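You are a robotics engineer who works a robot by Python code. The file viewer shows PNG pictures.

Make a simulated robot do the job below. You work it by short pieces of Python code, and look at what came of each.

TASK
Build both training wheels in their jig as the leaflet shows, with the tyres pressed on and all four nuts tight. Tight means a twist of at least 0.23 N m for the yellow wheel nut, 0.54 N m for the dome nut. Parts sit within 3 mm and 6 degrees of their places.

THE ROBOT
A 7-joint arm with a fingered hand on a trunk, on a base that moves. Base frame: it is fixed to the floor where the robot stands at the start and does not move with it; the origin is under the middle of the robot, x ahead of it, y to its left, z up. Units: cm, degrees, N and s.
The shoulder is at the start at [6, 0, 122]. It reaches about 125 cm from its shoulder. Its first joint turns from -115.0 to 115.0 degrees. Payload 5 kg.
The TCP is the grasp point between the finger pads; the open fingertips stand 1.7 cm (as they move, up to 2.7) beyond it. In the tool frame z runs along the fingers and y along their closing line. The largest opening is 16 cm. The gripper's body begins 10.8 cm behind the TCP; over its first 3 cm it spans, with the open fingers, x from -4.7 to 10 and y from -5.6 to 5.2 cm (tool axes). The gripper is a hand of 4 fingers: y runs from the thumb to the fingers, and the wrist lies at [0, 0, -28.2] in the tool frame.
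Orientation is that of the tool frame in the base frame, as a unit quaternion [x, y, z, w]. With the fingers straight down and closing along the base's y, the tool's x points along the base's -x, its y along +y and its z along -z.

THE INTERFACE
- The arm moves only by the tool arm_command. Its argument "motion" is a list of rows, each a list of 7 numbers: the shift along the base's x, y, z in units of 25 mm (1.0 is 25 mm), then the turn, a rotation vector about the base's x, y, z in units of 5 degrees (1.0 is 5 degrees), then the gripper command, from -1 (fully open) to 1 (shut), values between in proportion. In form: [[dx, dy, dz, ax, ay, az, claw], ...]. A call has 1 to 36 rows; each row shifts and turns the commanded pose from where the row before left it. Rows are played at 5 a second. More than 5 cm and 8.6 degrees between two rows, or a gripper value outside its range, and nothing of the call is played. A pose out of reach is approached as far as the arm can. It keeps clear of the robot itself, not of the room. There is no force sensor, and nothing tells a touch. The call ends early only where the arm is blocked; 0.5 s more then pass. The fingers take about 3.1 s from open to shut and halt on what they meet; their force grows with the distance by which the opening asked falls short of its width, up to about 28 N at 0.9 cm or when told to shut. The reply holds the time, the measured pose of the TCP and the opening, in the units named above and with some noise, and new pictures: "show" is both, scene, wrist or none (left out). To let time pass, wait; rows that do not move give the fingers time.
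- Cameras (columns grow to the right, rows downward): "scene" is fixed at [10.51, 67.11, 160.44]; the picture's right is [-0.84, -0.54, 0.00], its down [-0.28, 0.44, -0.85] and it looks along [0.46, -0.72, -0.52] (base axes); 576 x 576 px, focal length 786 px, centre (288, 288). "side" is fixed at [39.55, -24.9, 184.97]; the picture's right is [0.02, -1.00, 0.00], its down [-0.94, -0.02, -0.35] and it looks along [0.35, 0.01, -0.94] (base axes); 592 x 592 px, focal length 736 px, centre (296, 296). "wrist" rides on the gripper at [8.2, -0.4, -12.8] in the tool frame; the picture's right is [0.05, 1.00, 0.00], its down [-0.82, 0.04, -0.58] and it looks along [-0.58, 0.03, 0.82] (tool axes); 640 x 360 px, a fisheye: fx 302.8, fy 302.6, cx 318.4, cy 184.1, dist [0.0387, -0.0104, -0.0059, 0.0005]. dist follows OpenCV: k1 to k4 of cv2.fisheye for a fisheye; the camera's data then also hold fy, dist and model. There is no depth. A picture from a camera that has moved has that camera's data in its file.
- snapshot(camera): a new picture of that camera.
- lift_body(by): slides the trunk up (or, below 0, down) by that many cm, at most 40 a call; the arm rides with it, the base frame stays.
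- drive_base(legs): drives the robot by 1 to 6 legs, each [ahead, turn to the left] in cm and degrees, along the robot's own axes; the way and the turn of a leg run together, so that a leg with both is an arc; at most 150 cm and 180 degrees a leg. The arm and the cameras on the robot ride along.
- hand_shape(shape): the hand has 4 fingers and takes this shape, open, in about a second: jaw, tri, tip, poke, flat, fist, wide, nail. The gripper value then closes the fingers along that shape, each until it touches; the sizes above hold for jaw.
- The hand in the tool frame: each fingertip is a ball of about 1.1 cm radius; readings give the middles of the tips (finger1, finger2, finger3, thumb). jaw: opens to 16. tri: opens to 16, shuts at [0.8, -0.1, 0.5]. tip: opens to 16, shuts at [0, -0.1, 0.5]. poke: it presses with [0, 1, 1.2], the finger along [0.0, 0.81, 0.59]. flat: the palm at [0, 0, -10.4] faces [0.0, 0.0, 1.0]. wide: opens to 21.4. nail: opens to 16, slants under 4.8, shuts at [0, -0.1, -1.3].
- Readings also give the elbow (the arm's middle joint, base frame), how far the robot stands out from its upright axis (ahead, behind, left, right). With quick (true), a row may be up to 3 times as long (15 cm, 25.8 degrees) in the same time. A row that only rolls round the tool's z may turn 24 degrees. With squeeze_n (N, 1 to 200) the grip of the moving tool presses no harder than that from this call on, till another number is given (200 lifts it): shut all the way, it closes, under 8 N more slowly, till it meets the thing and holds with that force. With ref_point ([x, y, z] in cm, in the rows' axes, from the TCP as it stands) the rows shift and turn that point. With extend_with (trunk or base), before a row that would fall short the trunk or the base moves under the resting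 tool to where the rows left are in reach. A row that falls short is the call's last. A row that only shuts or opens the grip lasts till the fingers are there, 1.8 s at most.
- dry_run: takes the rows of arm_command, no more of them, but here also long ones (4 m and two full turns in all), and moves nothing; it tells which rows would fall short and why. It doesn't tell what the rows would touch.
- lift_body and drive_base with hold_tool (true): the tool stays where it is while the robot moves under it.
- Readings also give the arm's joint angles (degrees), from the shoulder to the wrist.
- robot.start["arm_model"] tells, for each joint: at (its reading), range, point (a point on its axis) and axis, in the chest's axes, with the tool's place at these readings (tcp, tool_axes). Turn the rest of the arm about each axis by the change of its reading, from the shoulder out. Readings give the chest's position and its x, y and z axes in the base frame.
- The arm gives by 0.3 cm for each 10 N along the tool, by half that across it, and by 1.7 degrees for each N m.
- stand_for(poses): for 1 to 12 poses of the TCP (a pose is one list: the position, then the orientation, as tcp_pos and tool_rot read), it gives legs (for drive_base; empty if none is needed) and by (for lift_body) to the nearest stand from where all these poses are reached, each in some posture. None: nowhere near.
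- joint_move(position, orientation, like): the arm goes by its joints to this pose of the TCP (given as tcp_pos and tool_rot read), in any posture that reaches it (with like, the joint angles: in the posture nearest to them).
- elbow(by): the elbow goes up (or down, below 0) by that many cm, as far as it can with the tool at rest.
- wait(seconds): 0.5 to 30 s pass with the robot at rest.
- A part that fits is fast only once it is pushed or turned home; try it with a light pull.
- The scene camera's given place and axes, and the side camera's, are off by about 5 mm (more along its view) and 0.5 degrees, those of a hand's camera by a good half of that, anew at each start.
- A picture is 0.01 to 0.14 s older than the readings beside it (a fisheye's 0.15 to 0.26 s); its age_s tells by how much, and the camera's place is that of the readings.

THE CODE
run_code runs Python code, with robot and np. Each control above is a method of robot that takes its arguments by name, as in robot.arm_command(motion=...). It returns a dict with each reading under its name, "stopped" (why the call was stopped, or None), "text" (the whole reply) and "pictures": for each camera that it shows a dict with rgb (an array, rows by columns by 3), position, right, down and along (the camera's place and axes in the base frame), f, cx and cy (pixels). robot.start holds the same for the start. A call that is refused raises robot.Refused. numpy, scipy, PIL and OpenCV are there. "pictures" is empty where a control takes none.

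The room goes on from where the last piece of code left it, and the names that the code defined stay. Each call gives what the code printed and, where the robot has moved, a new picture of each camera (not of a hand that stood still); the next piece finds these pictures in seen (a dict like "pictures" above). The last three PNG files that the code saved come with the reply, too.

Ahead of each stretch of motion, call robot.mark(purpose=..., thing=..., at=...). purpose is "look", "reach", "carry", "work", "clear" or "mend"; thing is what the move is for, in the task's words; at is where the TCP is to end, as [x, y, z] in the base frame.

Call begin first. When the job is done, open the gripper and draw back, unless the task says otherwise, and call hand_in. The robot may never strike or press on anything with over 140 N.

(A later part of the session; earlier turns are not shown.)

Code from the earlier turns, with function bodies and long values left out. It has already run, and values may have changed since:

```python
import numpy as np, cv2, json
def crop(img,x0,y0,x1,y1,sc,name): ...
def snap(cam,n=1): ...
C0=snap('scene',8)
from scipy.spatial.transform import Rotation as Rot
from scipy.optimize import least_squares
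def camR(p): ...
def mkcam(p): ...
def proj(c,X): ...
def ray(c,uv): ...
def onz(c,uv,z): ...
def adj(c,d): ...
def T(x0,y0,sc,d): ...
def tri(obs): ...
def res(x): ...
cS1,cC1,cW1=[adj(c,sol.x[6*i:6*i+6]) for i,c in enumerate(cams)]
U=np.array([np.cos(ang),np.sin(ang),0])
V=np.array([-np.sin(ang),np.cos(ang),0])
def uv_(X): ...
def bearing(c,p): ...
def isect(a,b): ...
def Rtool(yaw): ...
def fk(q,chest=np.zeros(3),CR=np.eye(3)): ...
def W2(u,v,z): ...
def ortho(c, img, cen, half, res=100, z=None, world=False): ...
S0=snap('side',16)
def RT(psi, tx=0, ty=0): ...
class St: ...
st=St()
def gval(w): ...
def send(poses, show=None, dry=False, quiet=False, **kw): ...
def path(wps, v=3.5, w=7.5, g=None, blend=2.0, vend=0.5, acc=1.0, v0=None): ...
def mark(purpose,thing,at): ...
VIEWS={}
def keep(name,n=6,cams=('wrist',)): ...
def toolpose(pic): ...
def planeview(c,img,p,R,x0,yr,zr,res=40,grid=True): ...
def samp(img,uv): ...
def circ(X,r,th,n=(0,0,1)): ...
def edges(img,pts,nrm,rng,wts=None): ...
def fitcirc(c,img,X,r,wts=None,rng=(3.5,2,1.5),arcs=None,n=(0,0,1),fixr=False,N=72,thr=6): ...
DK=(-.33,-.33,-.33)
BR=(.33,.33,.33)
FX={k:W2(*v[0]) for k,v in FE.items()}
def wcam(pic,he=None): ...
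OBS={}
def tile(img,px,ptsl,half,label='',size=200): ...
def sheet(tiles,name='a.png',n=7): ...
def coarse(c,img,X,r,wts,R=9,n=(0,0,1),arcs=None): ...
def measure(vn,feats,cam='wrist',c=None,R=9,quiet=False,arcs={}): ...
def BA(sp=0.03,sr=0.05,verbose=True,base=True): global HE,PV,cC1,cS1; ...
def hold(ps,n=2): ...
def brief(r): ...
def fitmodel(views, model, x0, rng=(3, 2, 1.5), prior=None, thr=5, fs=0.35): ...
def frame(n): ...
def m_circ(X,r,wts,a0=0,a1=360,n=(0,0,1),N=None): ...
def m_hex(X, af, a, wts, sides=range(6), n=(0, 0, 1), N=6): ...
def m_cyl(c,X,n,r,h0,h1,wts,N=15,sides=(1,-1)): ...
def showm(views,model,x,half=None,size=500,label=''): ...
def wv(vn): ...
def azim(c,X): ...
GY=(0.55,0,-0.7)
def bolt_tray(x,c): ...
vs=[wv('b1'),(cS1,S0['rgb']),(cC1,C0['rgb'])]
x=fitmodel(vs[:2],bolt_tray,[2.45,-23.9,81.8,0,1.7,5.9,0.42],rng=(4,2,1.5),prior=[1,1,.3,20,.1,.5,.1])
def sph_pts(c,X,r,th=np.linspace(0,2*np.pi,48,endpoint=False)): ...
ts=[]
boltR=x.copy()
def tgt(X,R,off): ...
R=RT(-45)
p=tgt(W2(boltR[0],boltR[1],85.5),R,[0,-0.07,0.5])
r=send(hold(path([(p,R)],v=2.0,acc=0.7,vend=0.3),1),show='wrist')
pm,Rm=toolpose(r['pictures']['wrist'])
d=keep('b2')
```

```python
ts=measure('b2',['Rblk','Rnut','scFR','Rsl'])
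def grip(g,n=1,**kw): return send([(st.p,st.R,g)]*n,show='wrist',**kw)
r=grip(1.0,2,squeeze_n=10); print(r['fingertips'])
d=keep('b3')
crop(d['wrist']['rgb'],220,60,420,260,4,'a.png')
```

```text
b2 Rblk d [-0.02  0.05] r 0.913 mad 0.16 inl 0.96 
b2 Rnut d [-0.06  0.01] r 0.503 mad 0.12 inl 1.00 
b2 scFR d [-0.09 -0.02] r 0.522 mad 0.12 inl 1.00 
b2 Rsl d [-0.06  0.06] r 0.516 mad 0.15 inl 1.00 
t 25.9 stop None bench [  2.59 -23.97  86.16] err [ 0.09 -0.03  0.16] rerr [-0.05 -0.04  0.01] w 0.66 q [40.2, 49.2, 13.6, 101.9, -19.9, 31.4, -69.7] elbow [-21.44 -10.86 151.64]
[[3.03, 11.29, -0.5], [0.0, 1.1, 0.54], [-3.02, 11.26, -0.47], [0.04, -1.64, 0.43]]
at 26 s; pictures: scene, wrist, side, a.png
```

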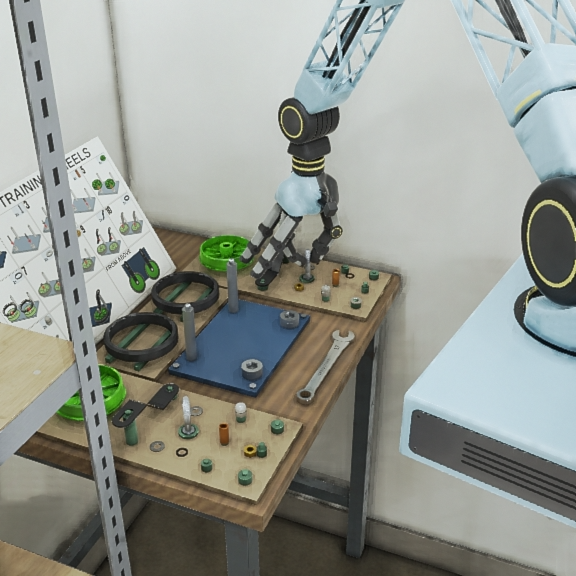

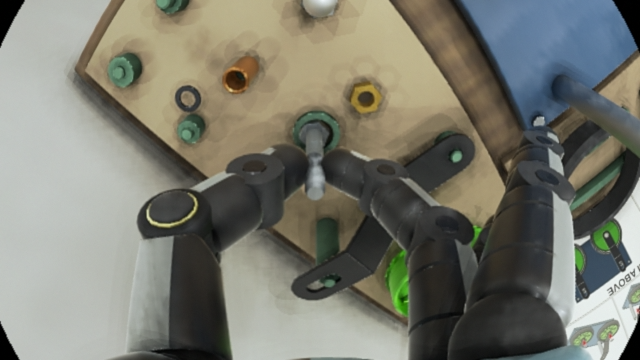

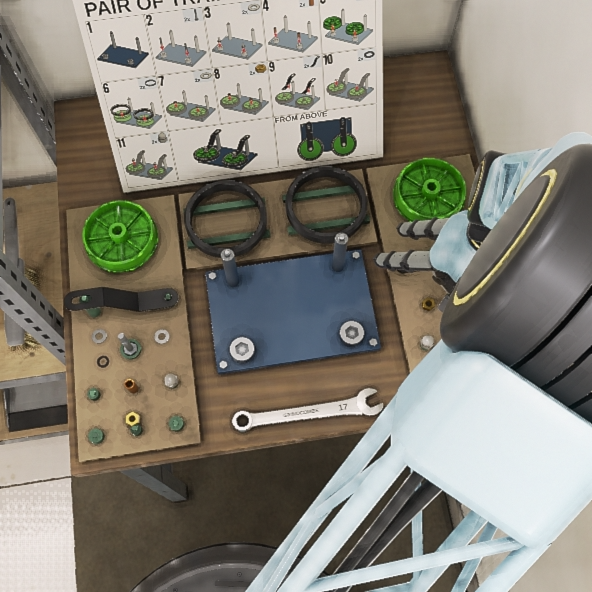

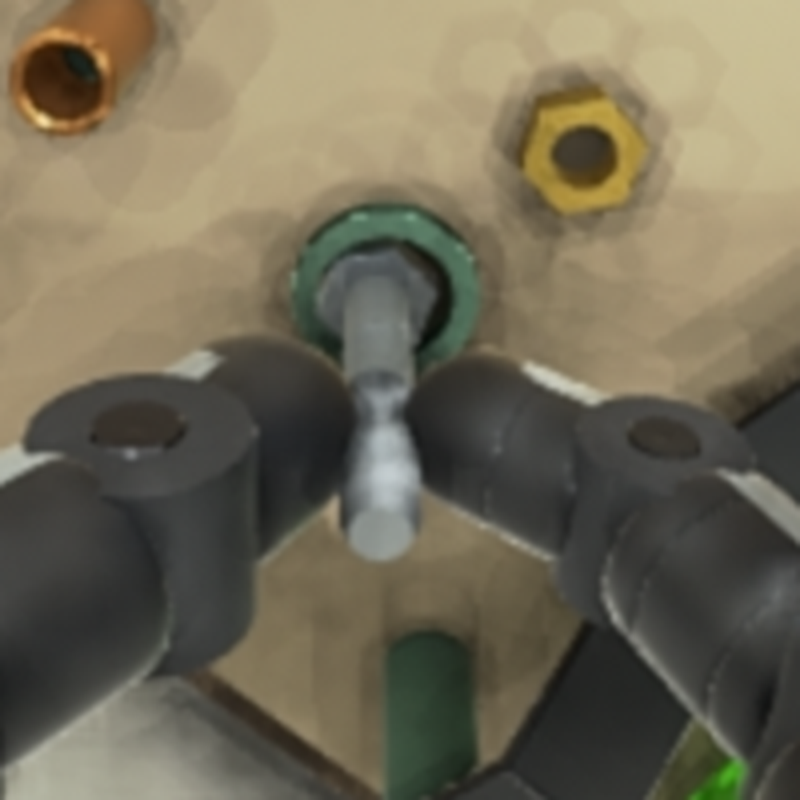

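```python
OFF=np.array([-0.58,0.13,0.27])
def B2(u,v,z): return np.array([u,v,z])+OFF
OB={}
def cyl(n,u,v,r,top,bot=0): OB[n]=('c',B2(u,v,top),r,bot+OFF[2])
def box(n,u0,u1,v0,v1,z0,z1): OB[n]=('b',B2(u0,v0,z0),B2(u1,v1,z1))
for s_,sg in (('L',1),('R',-1)):
    cyl('post'+s_,11.15,8*sg,1.05,91.5); cyl('pin'+s_,11.15,8*sg,0.45,92.2); cyl('sock'+s_,0,8.03*sg,1.75,82.97)
    cyl('wheel'+s_,20.65,24.1*sg,5.5,84.8); cyl('tyre'+s_,21.2,7.8*sg,6.5,83.8); cyl('bolt'+s_,3,24.1*sg,0.5,87.4); cyl('cup'+s_,3,24.1*sg,1.5,81.3)
    cyl('sleeve'+s_,-2.95,24.1*sg,0.7,84.15); cyl('dome'+s_,-3,18.55*sg,1.0,83.8); cyl('pegA'+s_,-9,18.55*sg,1.1,82.3); cyl('pegB'+s_,-9,24.1*sg,0.8,82.6); cyl('pegC'+s_,-9,29.6*sg,1.1,82.3); cyl('pegD'+s_,-3,29.6*sg,0.85,82.3)
    lo=lambda a,b:(min(a*sg,b*sg),max(a*sg,b*sg))
    box('brLo'+s_,8.2,11.4,*lo(16.3,22.3),80,82.5); box('brM1'+s_,8.2,11.4,*lo(22.3,24.6),80,84.4); box('brM2'+s_,8.2,11.4,*lo(24.6,27),80,86.4); box('brHi'+s_,8.2,11.4,*lo(27,32.3),85.8,86.6); cyl('brPost'+s_,9.8,29.1*sg,1.0,86.6)
    box('tray'+s_,-12,28,*lo(15.6,32.5),0,80.72)
box('table',-13.6,49,-34,34,70,80.1); box('jig',-3,14,-12.5,12.5,70,81.2); box('wall',-200,60,-60,-34.7,0,300); box('shelf',6.5,50,34.8,120,0,200)
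OB['leaflet']=('l',)
def sdf(o,P_):
    if o[0]=='c':
        d=np.stack([np.hypot(*(P_[:,:2]-o[1][:2]).T)-o[2],np.maximum(P_[:,2]-o[1][2],o[3]-P_[:,2])],1)
    elif o[0]=='b': d=np.maximum(o[1]-P_,P_-o[2])
    else:
        q=P_-B2(29.2,0,80.5); a=np.radians(30.3); s_=q[:,0]*np.sin(a)+q[:,2]*np.cos(a); n_=-q[:,0]*np.cos(a)+q[:,2]*np.sin(a)
        d=np.stack([np.maximum(n_,-1-n_),np.maximum(-s_,s_-30.2),np.maximum(-19-q[:,1],q[:,1]-23.6)],1)
    return np.linalg.norm(np.maximum(d,0),axis=1)+np.minimum(d.max(1),0)
def chain(name,pts):
    out=[]
    for a,b in zip(pts[:-1],pts[1:]):
        a=np.array(a,float);b=np.array(b,float); n=max(2,int(np.linalg.norm(a[:3]-b[:3])/0.6)+1)
        out+=[(name,a+(b-a)*f) for f in np.linspace(0,1,n)]
    return out
def hand(shape,w):
    S=[]
    def fing(x,w): return [(x,3.5,-10.8,1.4),(x,5+w/4,-5,1.3),(x,w/2+2.6-0.06*w,-1.3,1.2),(x,w/2+1.05,0.6,1.1)]
    S+=chain('thumb',[(0,-3.2,-10.8,1.5),(0,-5.3-w/4,-5,1.6),(0,-w/2-2.1,-1.3,1.35),(0,-w/2-1.3,0.45,1.25)])
    S+=chain('f2',fing(0,w))
    for x in (3,-3):
        if shape=='jaw': S+=chain('f13',fing(x,w))
        else:
            S+=chain('idle',[(x,4,-10.8,1.4),(x,12.7,-1.2,1.25)]); S+=chain('idle',[(x,4,-10.8,1.4),(x,11.4,-0.3,1.25)])
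    for x in (-3,0,3):
        for y in (-3.6,0,3.6):
            for z in (-12.4,-14.7): S.append(('palm',np.array([x,y,z,2.1])))
    S+=chain('cam',[(5,0,-13.5,1),(8.8,-0.4,-13.2,1.6)]); S.append(('back',np.array([-5.3,-2.5,-15,1.3]))); S.append(('wrist',np.array([0,0,-28.2,6.3])))
    return [s[0] for s in S],np.array([s[1] for s in S])
def clear(ps,shape='tip',w=None,held=None,skip=(),lim=1.5):
    best={}; prev=(st.p,st.R,st.g); cache={}
    for i,(p,R,g) in enumerate(ps):
        ww=round(w if w is not None else 8*(1-g),2)
        if ww not in cache:
            nm,S=hand(shape,ww)
            if held is not None: nm=nm+['held']*len(held); S=np.vstack([S,held])
            cache[ww]=(nm,S)
        nm,S=cache[ww]
        for f in (0.25,0.5,0.75,1):
            pp=prev[0]+(p-prev[0])*f; RR=Rot.from_rotvec((R*prev[1].inv()).as_rotvec()*f)*prev[1]
            P_=uv_(pp+RR.apply(S[:,:3]))
            for n,o in OB.items():
                if n in skip: continue
                d=sdf(o,P_)-S[:,3]; j=np.argmin(d)
                if d[j]<best.get(n,(lim,))[0]: best[n]=(round(float(d[j]),2),nm[j],i)
        prev=(p,R,g)
    return sorted([(v,k) for k,v in best.items()])
del OB['boltR']
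heldbolt=np.array([[0,0,4.4,0.95],[0,0,3,0.5],[0,0,2,0.5]])
sR=uv_(FX['sockR'])
ps=path([(st.p+[0,0,3],RT(-45)),(W2(1.5,-20,94.5),RT(-45)),(W2(sR[0],sR[1]-1,94),RT(-45)),(W2(sR[0],sR[1],89.3),RT(-45))],v=3,acc=0.7,vend=0.3)
print(len(ps),clear(ps,w=1,held=heldbolt))
ps2=path([(st.p+[0,0,3],RT(-45)),(W2(-1.5,-19,91),RT(-45)),(W2(-2.5,-12,91),RT(-45)),(W2(sR[0],sR[1],89.3),RT(-45))],v=3,acc=0.7,vend=0.3)
print(len(ps2),clear(ps2,w=1,held=heldbolt))
```

```text
13 [((-0.75, 'held', 0), 'cupR'), ((-0.17, 'held', 0), 'trayR'), ((0.46, 'held', 0), 'table'), ((0.71, 'held', 12), 'sockR'), ((0.78, 'idle', 7), 'pinR'), ((1.41, 'idle', 3), 'postR')]
11 [((-0.75, 'held', 0), 'cupR'), ((-0.61, 'idle', 6), 'postR'), ((-0.17, 'held', 0), 'trayR'), ((-0.16, 'idle', 6), 'pinR'), ((0.46, 'held', 0), 'table'), ((0.71, 'held', 10), 'sockR')]
at 26 s; pictures: none, as the robot has not moved
```

```python
ts=measure('b3',['Rblk','Rnut','Rsl'],quiet=True)
for k_ in [k for k in OBS if k[0]=='b2']: del OBS[k_]
R=RT(15); p=tgt(W2(sR[0],sR[1],88.8),R,[0.08,-0.2,0.5])
ps=path([(st.p+[0,0,2.5],RT(-45)),(W2(1.6,-20.5,90.7),RT(-20)),(p+[0,0,1.2]-V*2,RT(12)),(p,R)],v=3,acc=0.6,vend=0.3,blend=1.2)
print(len(ps),clear(ps[2:],w=1,held=heldbolt)); print(send(hold(ps,3),dry=True))
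mark('carry','axle bolt (right)',p-[0,0,1.7])
r=send(hold(ps,3),show='wrist'); d=keep('b4',cams=('wrist','scene'))
crop(d['wrist']['rgb'],220,50,420,250,4,'a.png'); crop(d['scene']['rgb'],250,260,330,340,8,'b.png')
```

```text
14 [((-0.24, 'held', 0), 'cupR'), ((0.03, 'idle', 4), 'postR'), ((0.34, 'held', 0), 'trayR'), ((0.63, 'idle', 4), 'pinR'), ((0.71, 'held', 11), 'sockR'), ((0.96, 'held', 0), 'table')]
every row is in reach
fingertips at the last pose, as now bent (base frame): [[64.9, -22.8, 89.7], [71.9, -30.8, 88.6], [70.3, -20.3, 89.7], [73.0, -33.3, 88.8]]
t 29.5 stop None bench [-0.41 -7.46 89.37] err [0.12 0.23 0.07] rerr [ 0.16  0.22 -0.18] w 0.62 q [40.2, 40.9, 25.3, 120.7, -38.2, 26.7, -100.8] elbow [-23.94  -6.97 157.13]
at 30 s; pictures: scene, wrist, side, a.png, b.png
```

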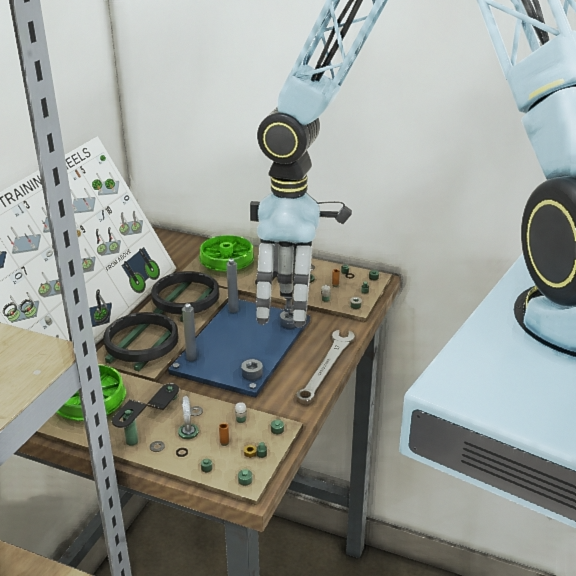

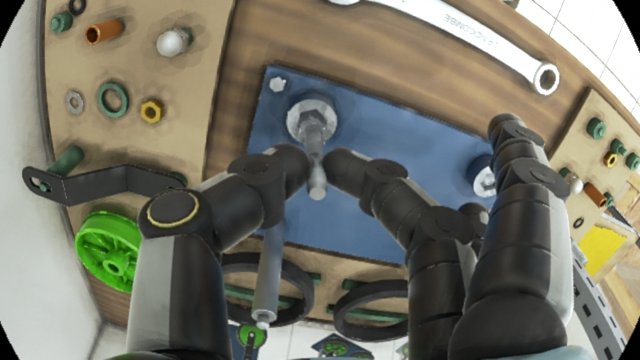

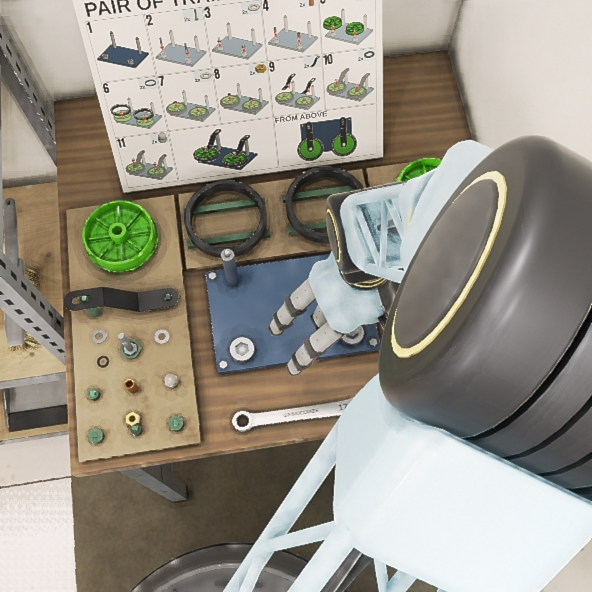

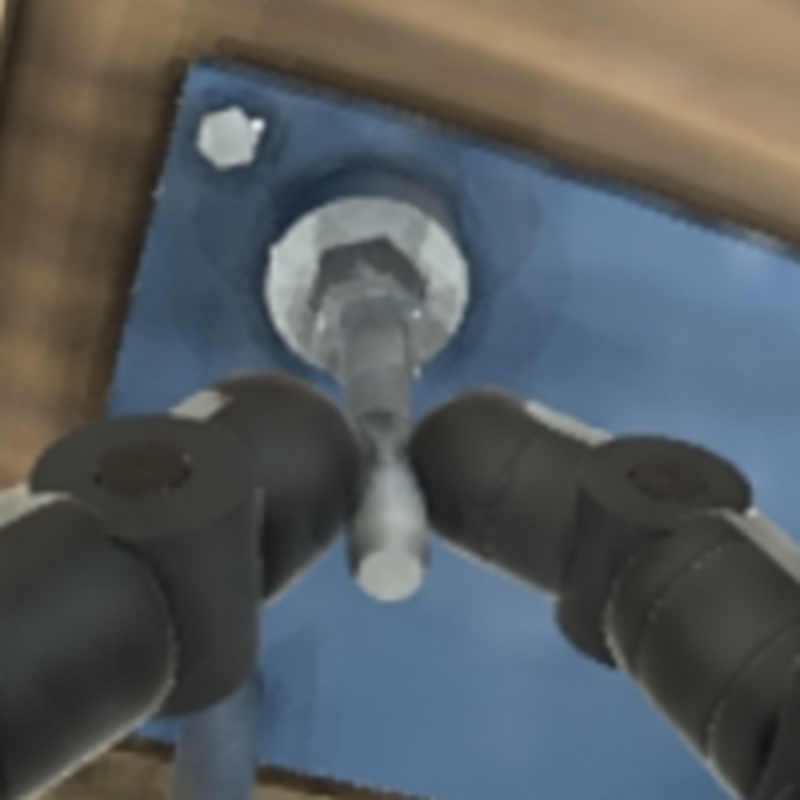

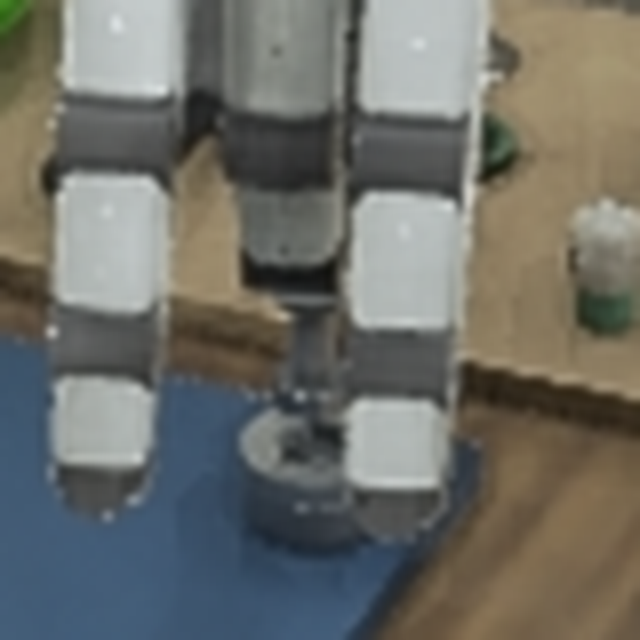

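```python
ts=measure('b4',['sockR','scNR','Rnut','Rblk','Rw1','Rsl','ring','Rhub','Lnut'],arcs={'sockR':[(75,315)]})
BA(0.1,0.12,verbose=True,base=False)
crop(VIEWS['b4']['wrist']['rgb'],280,90,350,210,9,'a.png'); sheet(ts,'b.png',9)
for vn in ('b1','b3','b4'):
    p,R=toolpose(VIEWS[vn]['wrist']); print(vn,'read-cmd',p-VIEWS[vn]['cmd'],(R*VIEWS[vn]['R'].inv()).as_rotvec(degrees=True),'PV',PV[vn], 'tcp-cam',np.array(VIEWS[vn]['r']['tcp_pos'])-p,(Rot.from_quat(VIEWS[vn]['r']['tool_rot'])*R.inv()).as_rotvec(degrees=True))
```

```text
b4 sockR d [ 0.08 -0.06] r 1.712 mad 0.12 inl 0.67 
b4 scNR d [ 0.09 -0.06] r 0.519 mad 0.22 inl 0.88 
b4 Rnut d [ 0.09 -0.05] r 0.498 mad 0.09 inl 1.00 
b4 Rblk d [ 0.04 -0.05] r 0.983 mad 0.11 inl 0.53 BAD
b4 Rw1 d [ 0.14 -0.05] r 1.089 mad 0.14 inl 0.99 
b4 Rsl d [ 0.08 -0.03] r 0.513 mad 0.13 inl 1.00 
b4 ring d [0.06 0.01] r 0.913 mad 0.12 inl 1.00 
b4 Rhub d [-0.11  0.05] r 0.670 mad 0.16 inl 1.00 
b4 Lnut d [0.04 0.09] r 0.456 mad 0.06 inl 1.00 
cost 11.6 n 64 HE [ 0.3  -0.06 -0.08 -0.21  0.03 -0.1 ] sd [0.11 0.09 0.26 0.11 0.15 0.17] base [0. 0. 0.]
('start', 'wrist') rms 0.09 [ 0.02  0.01  0.04  0.02 -0.05  0.03] []
('h2', 'wrist') rms 0.14 [ 0.03  0.05 -0.03  0.03 -0.02  0.03] []
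('start', 'side') rms 0.09  []
('start', 'scene') rms 0.21  [('sockR', array([0.33, 0.8 ]))]
('b1', 'wrist') rms 0.07 [-0.03 -0.03  0.04  0.01 -0.01 -0.01] []
('b3', 'wrist') rms 0.12 [ 0.01 -0.03 -0.05  0.01  0.04  0.  ] []
('b4', 'wrist') rms 0.07 [-0.02 -0.01  0.01 -0.01 -0.01 -0.03] []
Lblk [ 1.3  28.35 81.2 ] [0.17 0.16 0.29]
Lhub [20.03 24.13 85.12] [0.19 0.18 0.31]
Lnut [-7.83 24.69 81.89] [0.15 0.15 0.29]
Lsl [-3.48 24.22 84.46] [0.15 0.15 0.29]
Lw1 [ 5.26 28.67 81.24] [0.17 0.17 0.29]
Lw2 [ 3.79 19.57 81.24] [0.15 0.14 0.3 ]
Rblk [ -4.97 -28.36  81.2 ] [0.1  0.1  0.29]
Rhub [ 20.01 -23.88  85.12] [0.16 0.13 0.31]
Rnut [  2.57 -20.1   81.89] [0.1  0.1  0.29]
Rsl [ -3.52 -23.95  84.46] [0.1  0.1  0.29]
Rw1 [  3.65 -28.51  81.24] [0.11 0.11 0.29]
Rw2 [ -9.51 -18.37  82.4 ] [0.1  0.09 0.29]
ring [-10.38   9.45  81.36] [0.12 0.11 0.29]
scFL [12.01 11.11 81.76] [0.15 0.14 0.29]
scFR [ 12.01 -10.9   81.76] [0.12 0.11 0.29]
scNL [-1.97 11.13 81.76] [0.13 0.12 0.29]
scNR [ -2.   -10.88  81.76] [0.1  0.09 0.29]
sockL [-0.51  8.12 83.24] [0.12 0.12 0.29]
sockR [-0.52 -7.88 83.24] [0.1  0.09 0.29]
b1 read-cmd [ 0.16  0.05 -0.07] [-0.16 -0.08  0.07] PV [-0.03 -0.03  0.04  0.01 -0.01 -0.01] tcp-cam [ 0.11  0.15 -0.1 ] [0.27 0.05 0.06]
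b3 read-cmd [ 0.09 -0.03  0.16] [-0.05 -0.04  0.01] PV [ 0.01 -0.03 -0.05  0.01  0.04  0.  ] tcp-cam [ 0.19  0.05 -0.17] [0.09 0.15 0.02]
b4 read-cmd [0.12 0.23 0.07] [ 0.16  0.22 -0.18] PV [-0.02 -0.01  0.01 -0.01 -0.01 -0.03] tcp-cam [ 0.1  -0.06 -0.11] [-0.03  0.28  0.08]
at 30 s; pictures: a.png, b.png
```

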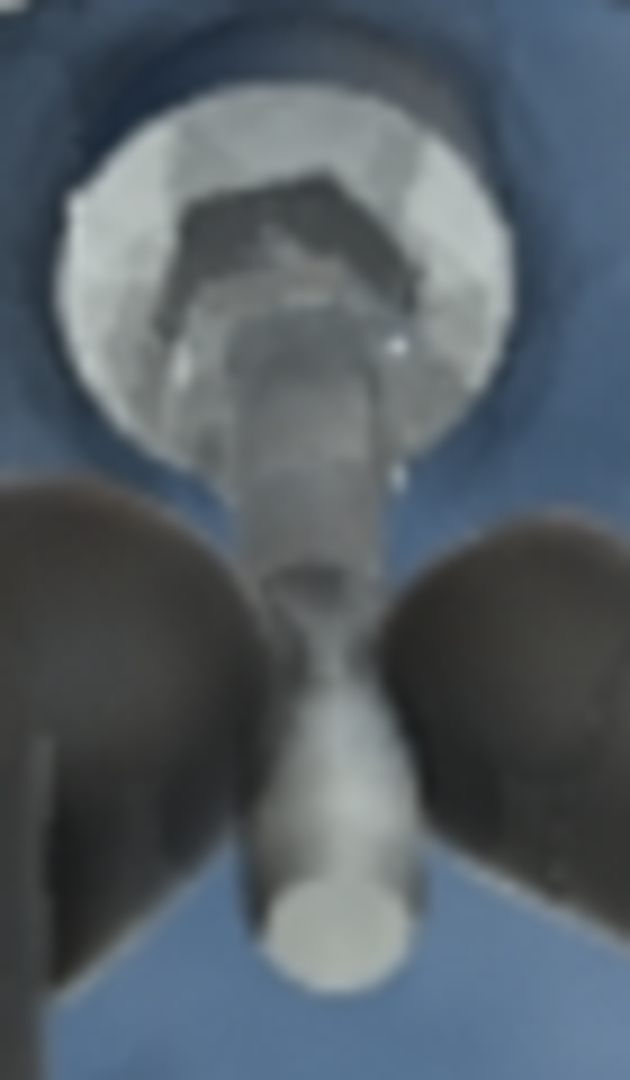

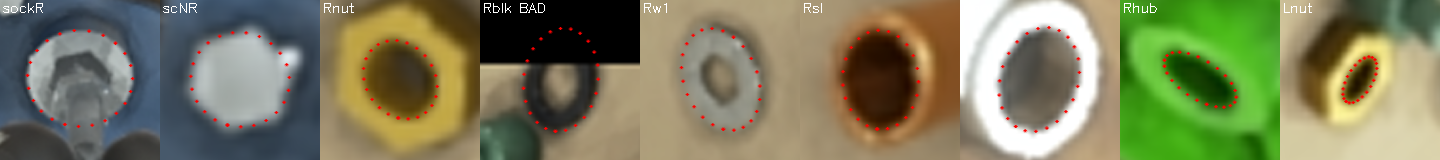

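```python
def tp(vn): return toolpose(VIEWS[vn]['wrist'])
# refit bolt on tray with the new calibration
vs=[wv('b1'),(cS1,S0['rgb'])]
boltR=fitmodel(vs,bolt_tray,boltR+[.06,0,.04,0,0,0,0],rng=(2,1.5),prior=[1,1,.3,20,.1,.5,.1])
p3,R3=tp('b3'); print('before grip: head top in tool',R3.inv().apply(W2(*boltR[:3])-p3))
def bolt_hand(vn):
    p,R=tp(vn)
    def m(x,c):
        G=p+R.apply([x[0],x[1],0.5]); n=R.apply([np.tan(np.radians(x[3])),np.tan(np.radians(x[4])),-1]); n/=np.linalg.norm(n)
        H=G-n*x[2]; az=azim(c,H)
        if c['dist'] is None: return [m_cyl(c,H,n,0.48,0.8,1.9,None,8,sides=(1,-1))]
        sides=[i for i in range(6) if abs((x[5]+30+60*i-az+180)%360-180)<80]
        return [m_hex(H,1.7,x[5],DK,sides,n),m_cyl(c,H,n,0.485,1.1,2.2,(-0.5,0,0.7),8),m_cyl(c,H,n,0.485,5.2,5.5,(-0.5,0,0.7),4),m_circ(H+n*5.95,0.41,(-0.7,0,0.3),az+100,az+260,n)]
    return m
m=bolt_hand('b4')
x=fitmodel([wv('b4')],m,[0.08,-0.2,3.95,0,2,0],rng=(3,2,1.5),prior=[0.05,0.3,0.2,5,5,10],thr=3)
sheet(showm([wv('b4'),(cC1,VIEWS['b4']['scene']['rgb'])],m,x,size=700),'a.png')
def sock_model(x,c):
    S=W2(x[0],x[1],FX['sockR'][2]); az=azim(c,S)
    sides=[i for i in range(6) if abs((x[2]+30+60*i-az+180)%360-180)<80]
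    return [m_circ(S,x[4],DK,az-120,az+120),m_hex(S,x[3],x[2],BR,sides)]
xs=fitmodel([wv('b4')],sock_model,[-0.52,-7.88,0,1.85,1.73],prior=[1,1,10,.3,.3])
print(uv_(FX['sockR']))
```

```text
fit n 160 mad 0.20 inl 0.96 x [2.536, -23.969, 81.552, -0.493, 1.711, 5.94, 0.434] sd [0.064, 0.057, 0.226, 2.317, 0.024, 0.088, 0.022]
before grip: head top in tool [ 0.04 -0.04  4.61]
fit n 58 mad 0.23 inl 0.81 x [0.054, -0.088, 3.91, -1.64, 2.448, -19.713] sd [0.072, 0.01, 0.103, 0.479, 0.182, 5.912]
Traceback (most recent call last):
  File "code21", line 23, in <module>
    xs=fitmodel([wv('b4')],sock_model,[-0.52,-7.88,0,1.85,1.73],prior=[1,1,10,.3,.3])
  File "code14", line 28, in fitmodel
    s=least_squares(f,x,loss='cauchy',f_scale=fs); x=s.x
  File "code14", line 25, in f
    for (P_,_,_,_),(e,nr,ok) in zip(model(x,c),dd): r.append(np.sum((proj(c,P_[ok])-e[ok])*nr[ok],1))
                                                                            ~~^^^^
IndexError: boolean index did not match indexed array along axis 0; size of axis is 39 but size of corresponding boolean axis is 40
at 30 s; pictures: a.png
```

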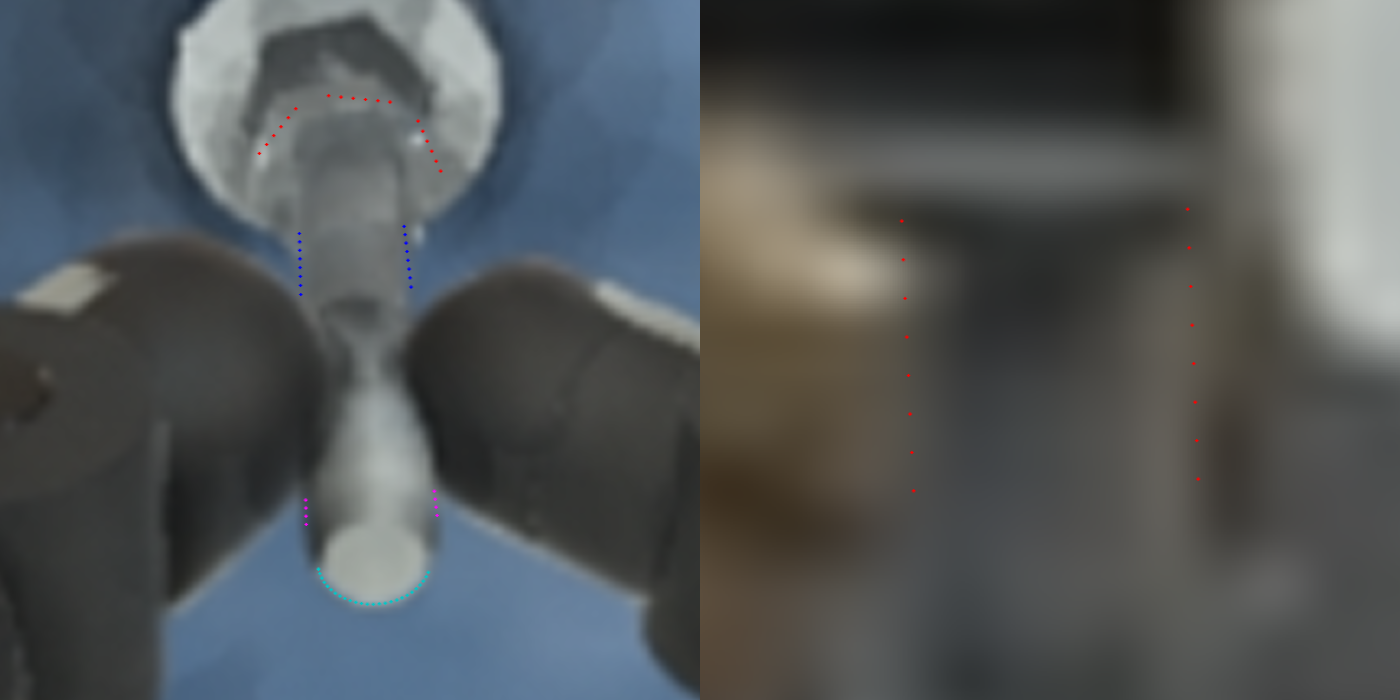

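```python
def m_circ(X,r,wts,a0=0,a1=360,n=(0,0,1),N=None):
    N=N or max(8,int(round((a1-a0)/6))); th=np.radians(np.linspace(a0,a1,N,endpoint=False)); P_=circ(X,r,th,n)
    return (P_,(circ(X,r,th+1e-3,n)-P_)*1e3,np.tile(X,(N,1)),wts)
def enh(img,lo,hi): return np.clip((img.astype(float)-lo)*255/(hi-lo),0,255).astype(np.uint8)
VIEWS['b4']['wrist']=snap('wrist',16)
def sock_model(x,c):
    S=W2(x[0],x[1],FX['sockR'][2]); 
    return [m_circ(S,x[4],DK,75,315),m_hex(S,x[3],x[2],BR,[2,3])]
xs=fitmodel([wv('b4')],sock_model,[-0.52,-7.88,0,1.85,1.73],prior=[1,1,10,.3,.3])
def bolt_hand(vn,sides):
    p,R=tp(vn)
    def m(x,c):
        G=p+R.apply([x[0],x[1],0.5]); n=R.apply([np.tan(np.radians(x[3])),np.tan(np.radians(x[4])),-1]); n/=np.linalg.norm(n)
        H=G-n*x[2]; az=azim(c,H)
        return [m_hex(H-n*0.6,1.7,x[5],DK,sides,n),m_cyl(c,H,n,0.485,1.1,2.2,(-0.5,0,0.7),8),m_cyl(c,H,n,0.485,5.2,5.5,(-0.5,0,0.7),4),m_circ(H+n*5.95,0.41,(-0.7,0,0.3),az+100,az+260,n),m_hex(H,1.7,x[5],None,range(6),n,N=4)][:4]
    return m
m=bolt_hand('b4',[2,3])
x=fitmodel([wv('b4')],m,[0.05,-0.09,3.95,0,2.4,0],rng=(2,1.5,1),prior=[0.05,0.3,0.2,5,5,5],thr=2)
c,img=wv('b4')
p,R=tp('b4'); G=p+R.apply([x[0],x[1],0.5]); n=R.apply([np.tan(np.radians(x[3])),np.tan(np.radians(x[4])),-1]); n/=np.linalg.norm(n); H=G-n*x[2]
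e=enh(img,50,170)
sheet([tile(e,(313,125),[],28,'',700),tile(e,(313,125),[proj(c,m_hex(H,1.7,x[5],None,range(6),n)[0]),proj(c,m_hex(H-n*.6,1.7,x[5],None,range(6),n)[0]),proj(c,sock_model(xs,c)[1][0])],28,'',700)],'a.png')
print('head bottom',uv_(H-n*.6),'axis',n@U,n@V)
```

```text
fit n 52 mad 0.11 inl 0.96 x [-0.51, -7.869, -1.287, 1.843, 1.71] sd [0.011, 0.007, 2.76, 0.028, 0.008]
fit n 55 mad 0.20 inl 0.93 x [0.01, -0.087, 3.927, -0.683, 2.511, -0.09] sd [0.09, 0.012, 0.13, 0.536, 0.189, 4.515]
head bottom [-0.41 -7.74 84.35] axis 0.003639879684887382 0.04198339482952586
at 30 s; pictures: a.png
```

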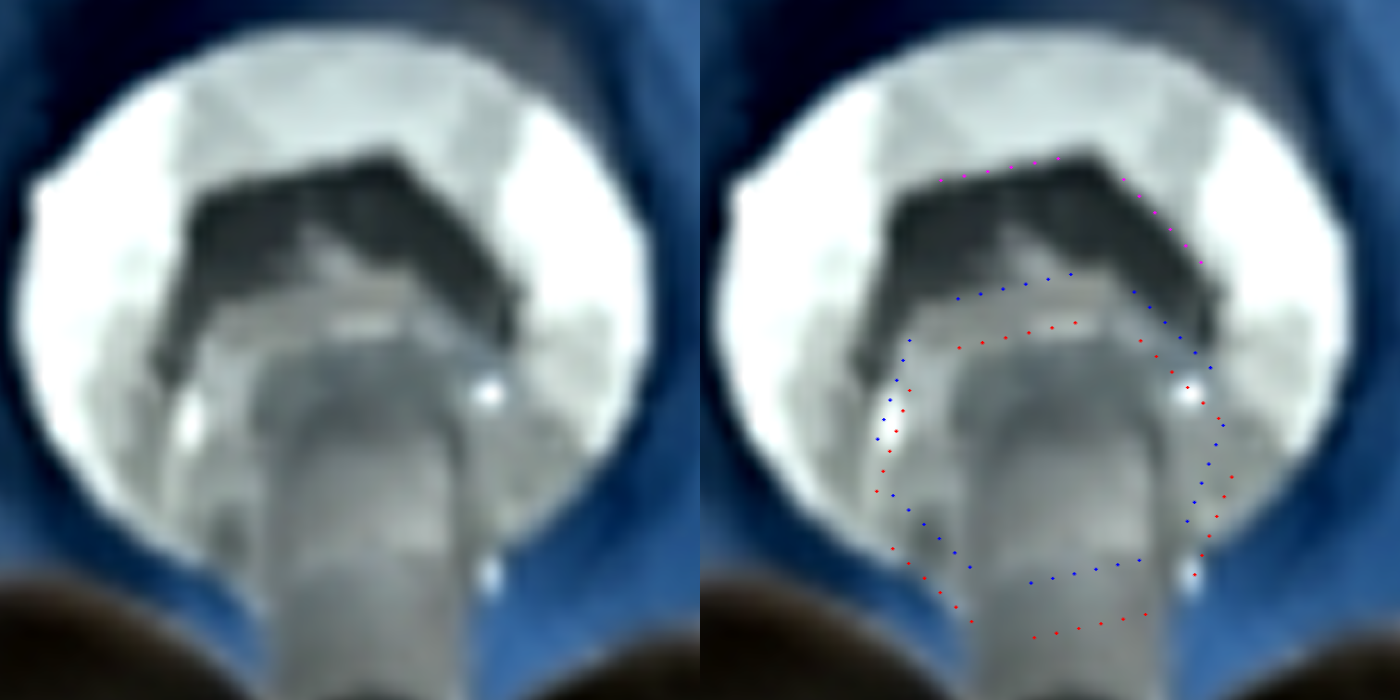

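```python
def now():
    pic=st.last['pictures'].get('wrist') or robot.snapshot(camera='wrist')['pictures']['wrist']
    return toolpose(pic)
def align(a_t,n_t,target,yaw=0,comp=True,level=True):
    # tool-frame point a_t and up-axis n_t of the held part -> commanded pose that puts it upright at target
    p,R=now(); n=R.apply(n_t); n/=np.linalg.norm(n); ax=np.cross(n,[0,0,1]); 
    dR=Rot.from_rotvec(ax/(np.linalg.norm(ax)+1e-12)*np.arccos(np.clip(n[2],-1,1))) if level else Rot.identity()
    dR=Rot.from_euler('z',yaw,degrees=True)*dR
    Rd=dR*R; pd=np.array(target)-Rd.apply(a_t)
    return (st.p+pd-p, dR*st.R) if comp else (pd,Rd)
def where(a_t,n_t=None):
    p,R=now(); s=uv_(p+R.apply(a_t))
    if n_t is not None: n=R.apply(n_t); print('part at',s,'lean u,v deg',np.degrees([n@U,n@V]))
    return s
a_t=R.inv().apply(H-n*.6-p); n_t=R.inv().apply(n); print(a_t,n_t)
SR=W2(xs[0],xs[1],83.24)
pc,Rc=align(a_t,n_t,SR+[0,0,0.25])
r=send(hold(path([(pc,Rc)],v=0.4,w=1.2,acc=0.4,vend=0.2,blend=0),3),show='wrist'); where(a_t,n_t); print(uv_(SR))
d=keep('b5',12)
sheet([tile(enh(d['wrist']['rgb'],40,200),(313,135),[],35,'',700)],'a.png')
```

```text
[ 0.06 -0.29  5.02] [-0.01  0.04 -1.  ]
t 30.8 stop None bench [-0.62 -7.91 88.28] err [ 0.04  0.11 -0.17] rerr [-0.16  0.25 -0.05] w 0.62 q [42.6, 42.7, 26.8, 119.8, -37.3, 27.0, -103.2] elbow [-24.14  -8.48 156.23]
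part at [-0.61 -8.01 83.25] lean u,v deg [0.07 0.32]
[-0.51 -7.87 83.24]
at 31 s; pictures: scene, wrist, side, a.png
```

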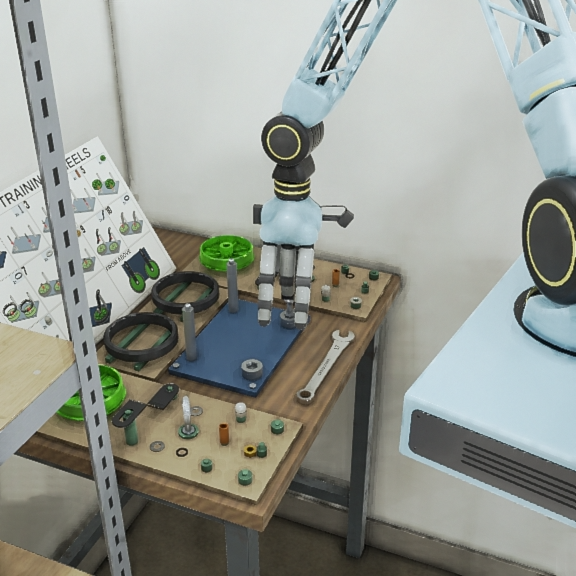

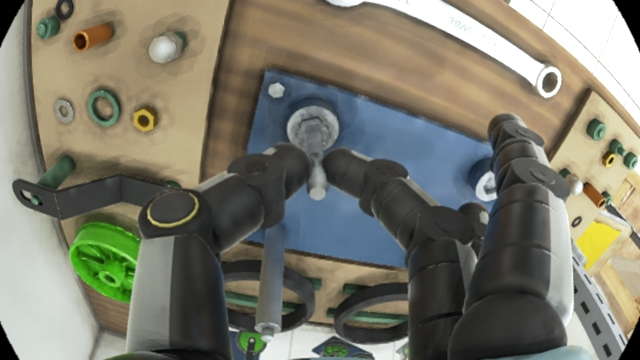

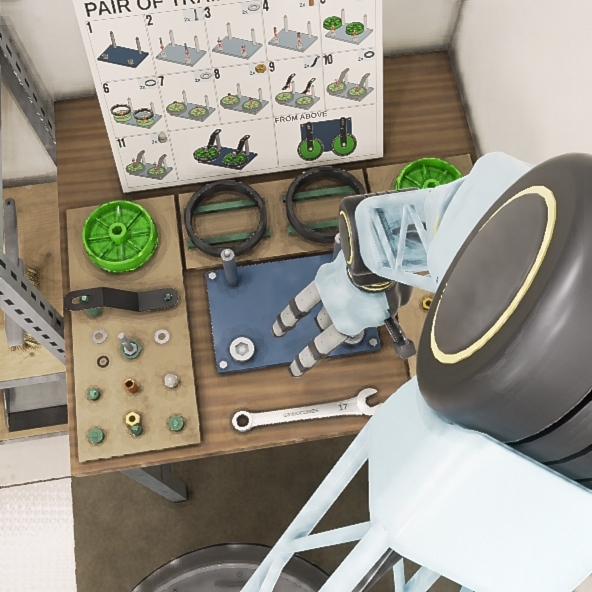

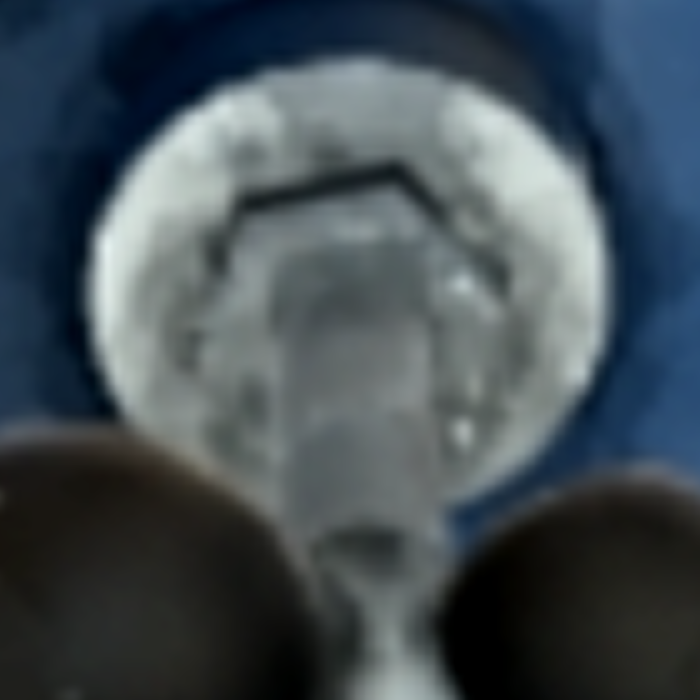

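```python
ts=measure('b5',['sockR','scNR','Rnut','Rblk','Rw1','Rsl','ring','Rhub','Lnut'],arcs={'sockR':[(85,305)]})
def pnp(vn,sp=0.15,sr=0.2):
    c=wcam(VIEWS[vn]['wrist']); fl=[k[2] for k in OBS if k[:2]==(vn,'wrist')]
    X=np.array([FX[f] for f in fl]); ob=np.array([OBS[(vn,'wrist',f)] for f in fl])
    s=least_squares(lambda d:np.r_[(proj(adj(c,d),X)-ob).ravel()/0.25,d[:3]/sp,d[3:]/sr],np.zeros(6),loss='soft_l1')
    print(vn,'pnp',s.x,'rms px %.2f'%(0.25*np.sqrt(np.mean(s.fun[:-6]**2))),'sd',np.sqrt(np.diag(np.linalg.inv(s.jac.T@s.jac))))
    return s.x
dd=pnp('b5')
m=bolt_hand('b5',[2,3])
x5=fitmodel([wv('b5')],m,x,rng=(1.5,1),prior=[0.05,0.3,0.2,5,5,5],thr=2)
print(st.last['tcp_pos'],st.p)
```

```text
b5 sockR d [-0.18 -0.16] r 1.681 mad 0.12 inl 0.60 
b5 scNR d [-0.15 -0.11] r 0.514 mad 0.18 inl 0.92 
b5 Rnut d [-0.18 -0.  ] r 0.489 mad 0.07 inl 1.00 
b5 Rblk d [-0.13  0.07] r 0.962 mad 0.14 inl 0.62 
b5 Rw1 d [-0.15  0.1 ] r 1.073 mad 0.14 inl 0.99 
b5 Rsl d [-0.11  0.04] r 0.502 mad 0.11 inl 1.00 
b5 ring d [-0.1  -0.29] r 0.914 mad 0.09 inl 1.00 
b5 Rhub d [-0.5   0.13] r 0.648 mad 0.10 inl 1.00 
b5 Lnut d [-0.17 -0.35] r 0.454 mad 0.10 inl 1.00 
b5 pnp [ 0.02  0.15  0.18 -0.06 -0.11 -0.11] rms px 0.18 sd [0.03 0.03 0.02 0.06 0.08 0.03]
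fit n 46 mad 0.16 inl 0.93 x [0.028, -0.098, 3.894, -0.455, 2.814, -1.984] sd [0.068, 0.012, 0.099, 0.384, 0.217, 2.881]
[72.29, -32.15, 88.37] [ 72.09 -32.32  88.45]
at 31 s; pictures: none, as the robot has not moved
```

```python
def wv(vn): return (adj(wcam(VIEWS[vn]['wrist']),VIEWS[vn].get('fix',np.zeros(6))),VIEWS[vn]['wrist']['rgb'])
def tp(vn):
    p,R=toolpose(VIEWS[vn]['wrist']); d=VIEWS[vn].get('fix',np.zeros(6)); c0=wcam(VIEWS[vn]['wrist'])['pos']; dR=Rot.from_rotvec(d[3:],degrees=True)
    return c0+d[:3]+dR.apply(p-c0),dR*R
def now():
    vn=list(VIEWS)[-1]
    assert VIEWS[vn]['r']['t']==st.last['t']
    return tp(vn)
VIEWS['b5']['fix']=dd
where(a_t,n_t)
ps=hold(path([(st.p+U*0.04+[0,0,-0.95],st.R)],v=0.25,acc=0.25,vend=0.15,blend=0),3)
r=send(ps,show='wrist'); d=keep('b6',12)
ts=measure('b6',['sockR','scNR','Rnut','Rblk','Rw1','Rsl','ring','Rhub','Lnut'],arcs={'sockR':[(95,295)]},quiet=True)
d['fix']=pnp('b6'); where(a_t,n_t); print('true-cmd',now()[0]-st.p)
x6=fitmodel([wv('b6')],bolt_hand('b6',[2,3]),x5,rng=(1.5,1),prior=[0.05,0.3,0.2,5,5,5],thr=2)
sheet([tile(enh(d['wrist']['rgb'],40,200),(313,150),[],55,'',700)],'a.png')
```

```text
part at [-0.53 -7.89 83.44] lean u,v deg [-0.02  0.39]
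t 32.5 stop None bench [-0.46 -7.9  87.47] err [ 0.16  0.14 -0.02] rerr [-0.2   0.14 -0.16] w 0.63 q [42.0, 43.5, 26.0, 119.6, -37.9, 26.2, -102.7] elbow [-23.8   -8.68 155.37]
b6 pnp [-0.06  0.06  0.1  -0.04  0.04 -0.03] rms px 0.14 sd [0.03 0.03 0.02 0.06 0.08 0.03]
part at [-0.5  -7.94 82.53] lean u,v deg [0.02 0.4 ]
true-cmd [0.09 0.18 0.06]
fit n 35 mad 0.09 inl 1.00 x [0.006, -0.141, 3.871, 0.47, 3.343, -5.201] sd [0.07, 0.019, 0.105, 0.49, 0.577, 8.1]
at 33 s; pictures: scene, wrist, side, a.png
```

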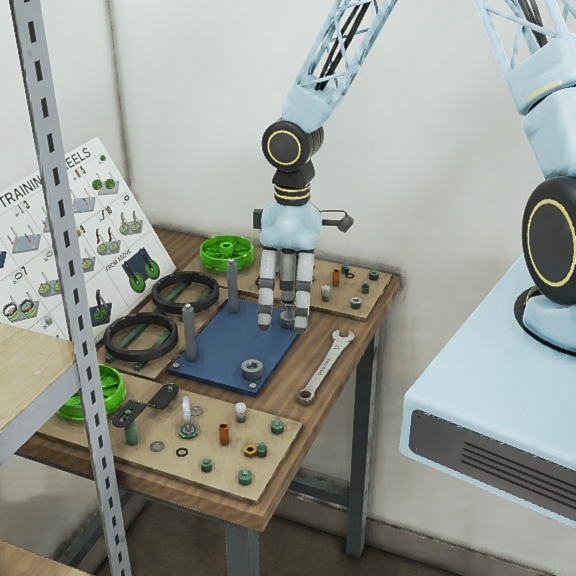

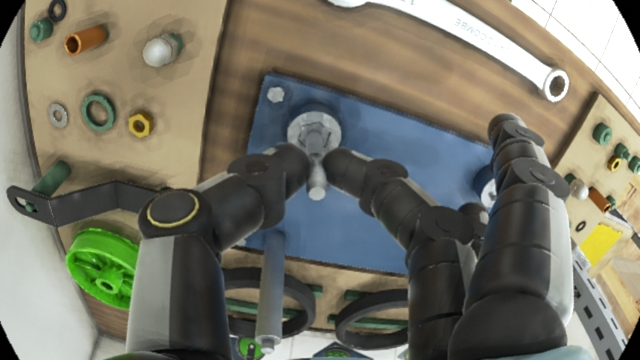

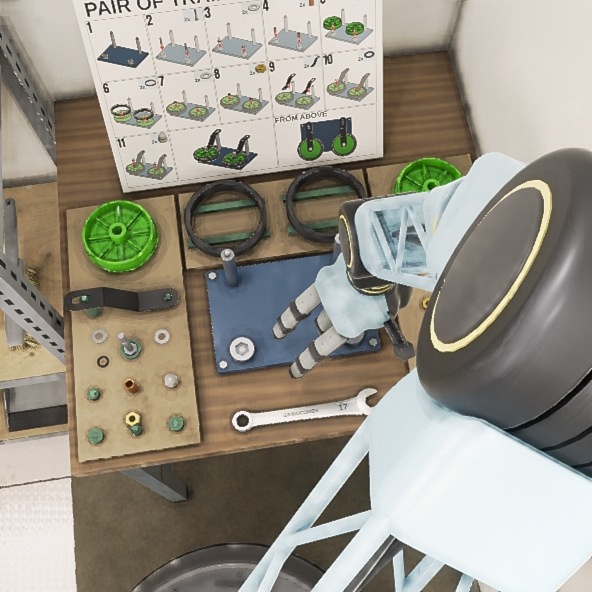

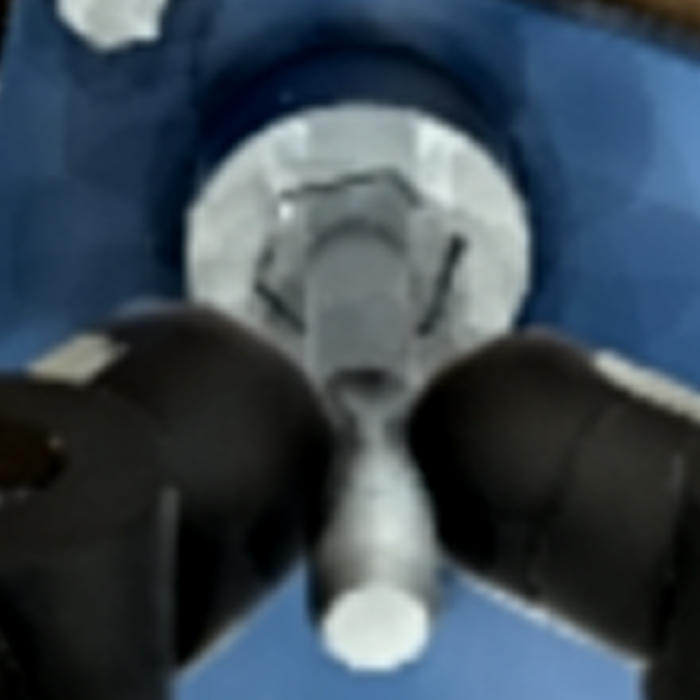

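```python
def go(ps,shape='tip',w=None,held=None,skip=(),need=0.4,n=3,first=0,**kw):
    cl=clear(ps,shape,w,held,skip); print(len(ps),'rows',cl[:5])
    bad=[c for c in cl if c[0][0]<need and c[0][2]>=first]
    assert not bad,bad
    t=send(ps[:36],dry=True)
    assert t.startswith('every row'),t
    return send(hold(ps,n),show='wrist',**kw)
r=send([(st.p+[0,0,-0.18],st.R,1.0)]*2,show='wrist')
mark('clear','axle bolt (right)',st.p+[0,0,5])
r=grip(gval(2.8))
cyl('axleR',0,-8.03,0.5,88.9)
bL=np.array([3.01,24.1])+OFF[:2]+[0.05,0]
R=RT(30); p=tgt(W2(bL[0],bL[1],90.8),R,[0,-0.07,0.5])
ps=path([(st.p+[0,0,5],RT(15)),(W2(0,5,93.5),RT(22)),(p+[0,0,1.5]-V*3,R),(p,R)],v=4,acc=0.9,vend=0.3,blend=1.5)
mark('reach','axle bolt (left)',p-[0,0,5.3])
r=go(ps); d=keep('l1',cams=('wrist','scene'))
ts=measure('l1',['Lblk','Lnut','Lsl','Lw1','Lw2','Lhub','scNL','scFL','sockL','ring']); sheet(ts,'b.png',10)
crop(d['scene']['rgb'],250,260,330,340,6,'a.png')
```

```text
t 33.2 stop None bench [-0.42 -7.76 87.39] err [0.17 0.28 0.08] rerr [-0.14  0.09 -0.09] w 0.64 q [41.9, 43.6, 25.9, 119.6, -37.9, 26.1, -102.6] elbow [-23.95  -8.88 155.49]
t 34.8 stop None bench [-0.41 -7.82 87.48] err [0.19 0.22 0.16] rerr [-0.1   0.2  -0.15] w 2.83 q [41.8, 43.7, 25.8, 119.6, -38.0, 26.0, -102.6] elbow [-23.64  -8.84 155.23]
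14 rows [((0.77, 'f2', 1), 'axleR')]
t 38.3 stop None bench [ 2.65 24.42 91.4 ] err [0.18 0.16 0.1 ] rerr [ 0.08 -0.11  0.09] w 2.83 q [7.6, 36.8, 27.6, 126.7, -40.7, 25.2, -77.7] elbow [-15.89  11.22 159.74]
l1 Lblk d [0.01 0.04] r 0.914 mad 0.16 inl 0.99 
l1 Lsl d [-0.03  0.06] r 0.531 mad 0.16 inl 0.94 
l1 Lw1 d [0.02 0.08] r 1.088 mad 0.20 inl 0.67 
l1 Lw2 d [0.03 0.01] r 1.100 mad 0.13 inl 0.99 
l1 Lhub d [ 0.1  -0.04] r 0.720 mad 0.19 inl 0.92 
l1 scFL d [ 0.05 -0.03] r 0.534 mad 0.22 inl 1.00
at 38 s; pictures: scene, wrist, side, b.png, a.png
```

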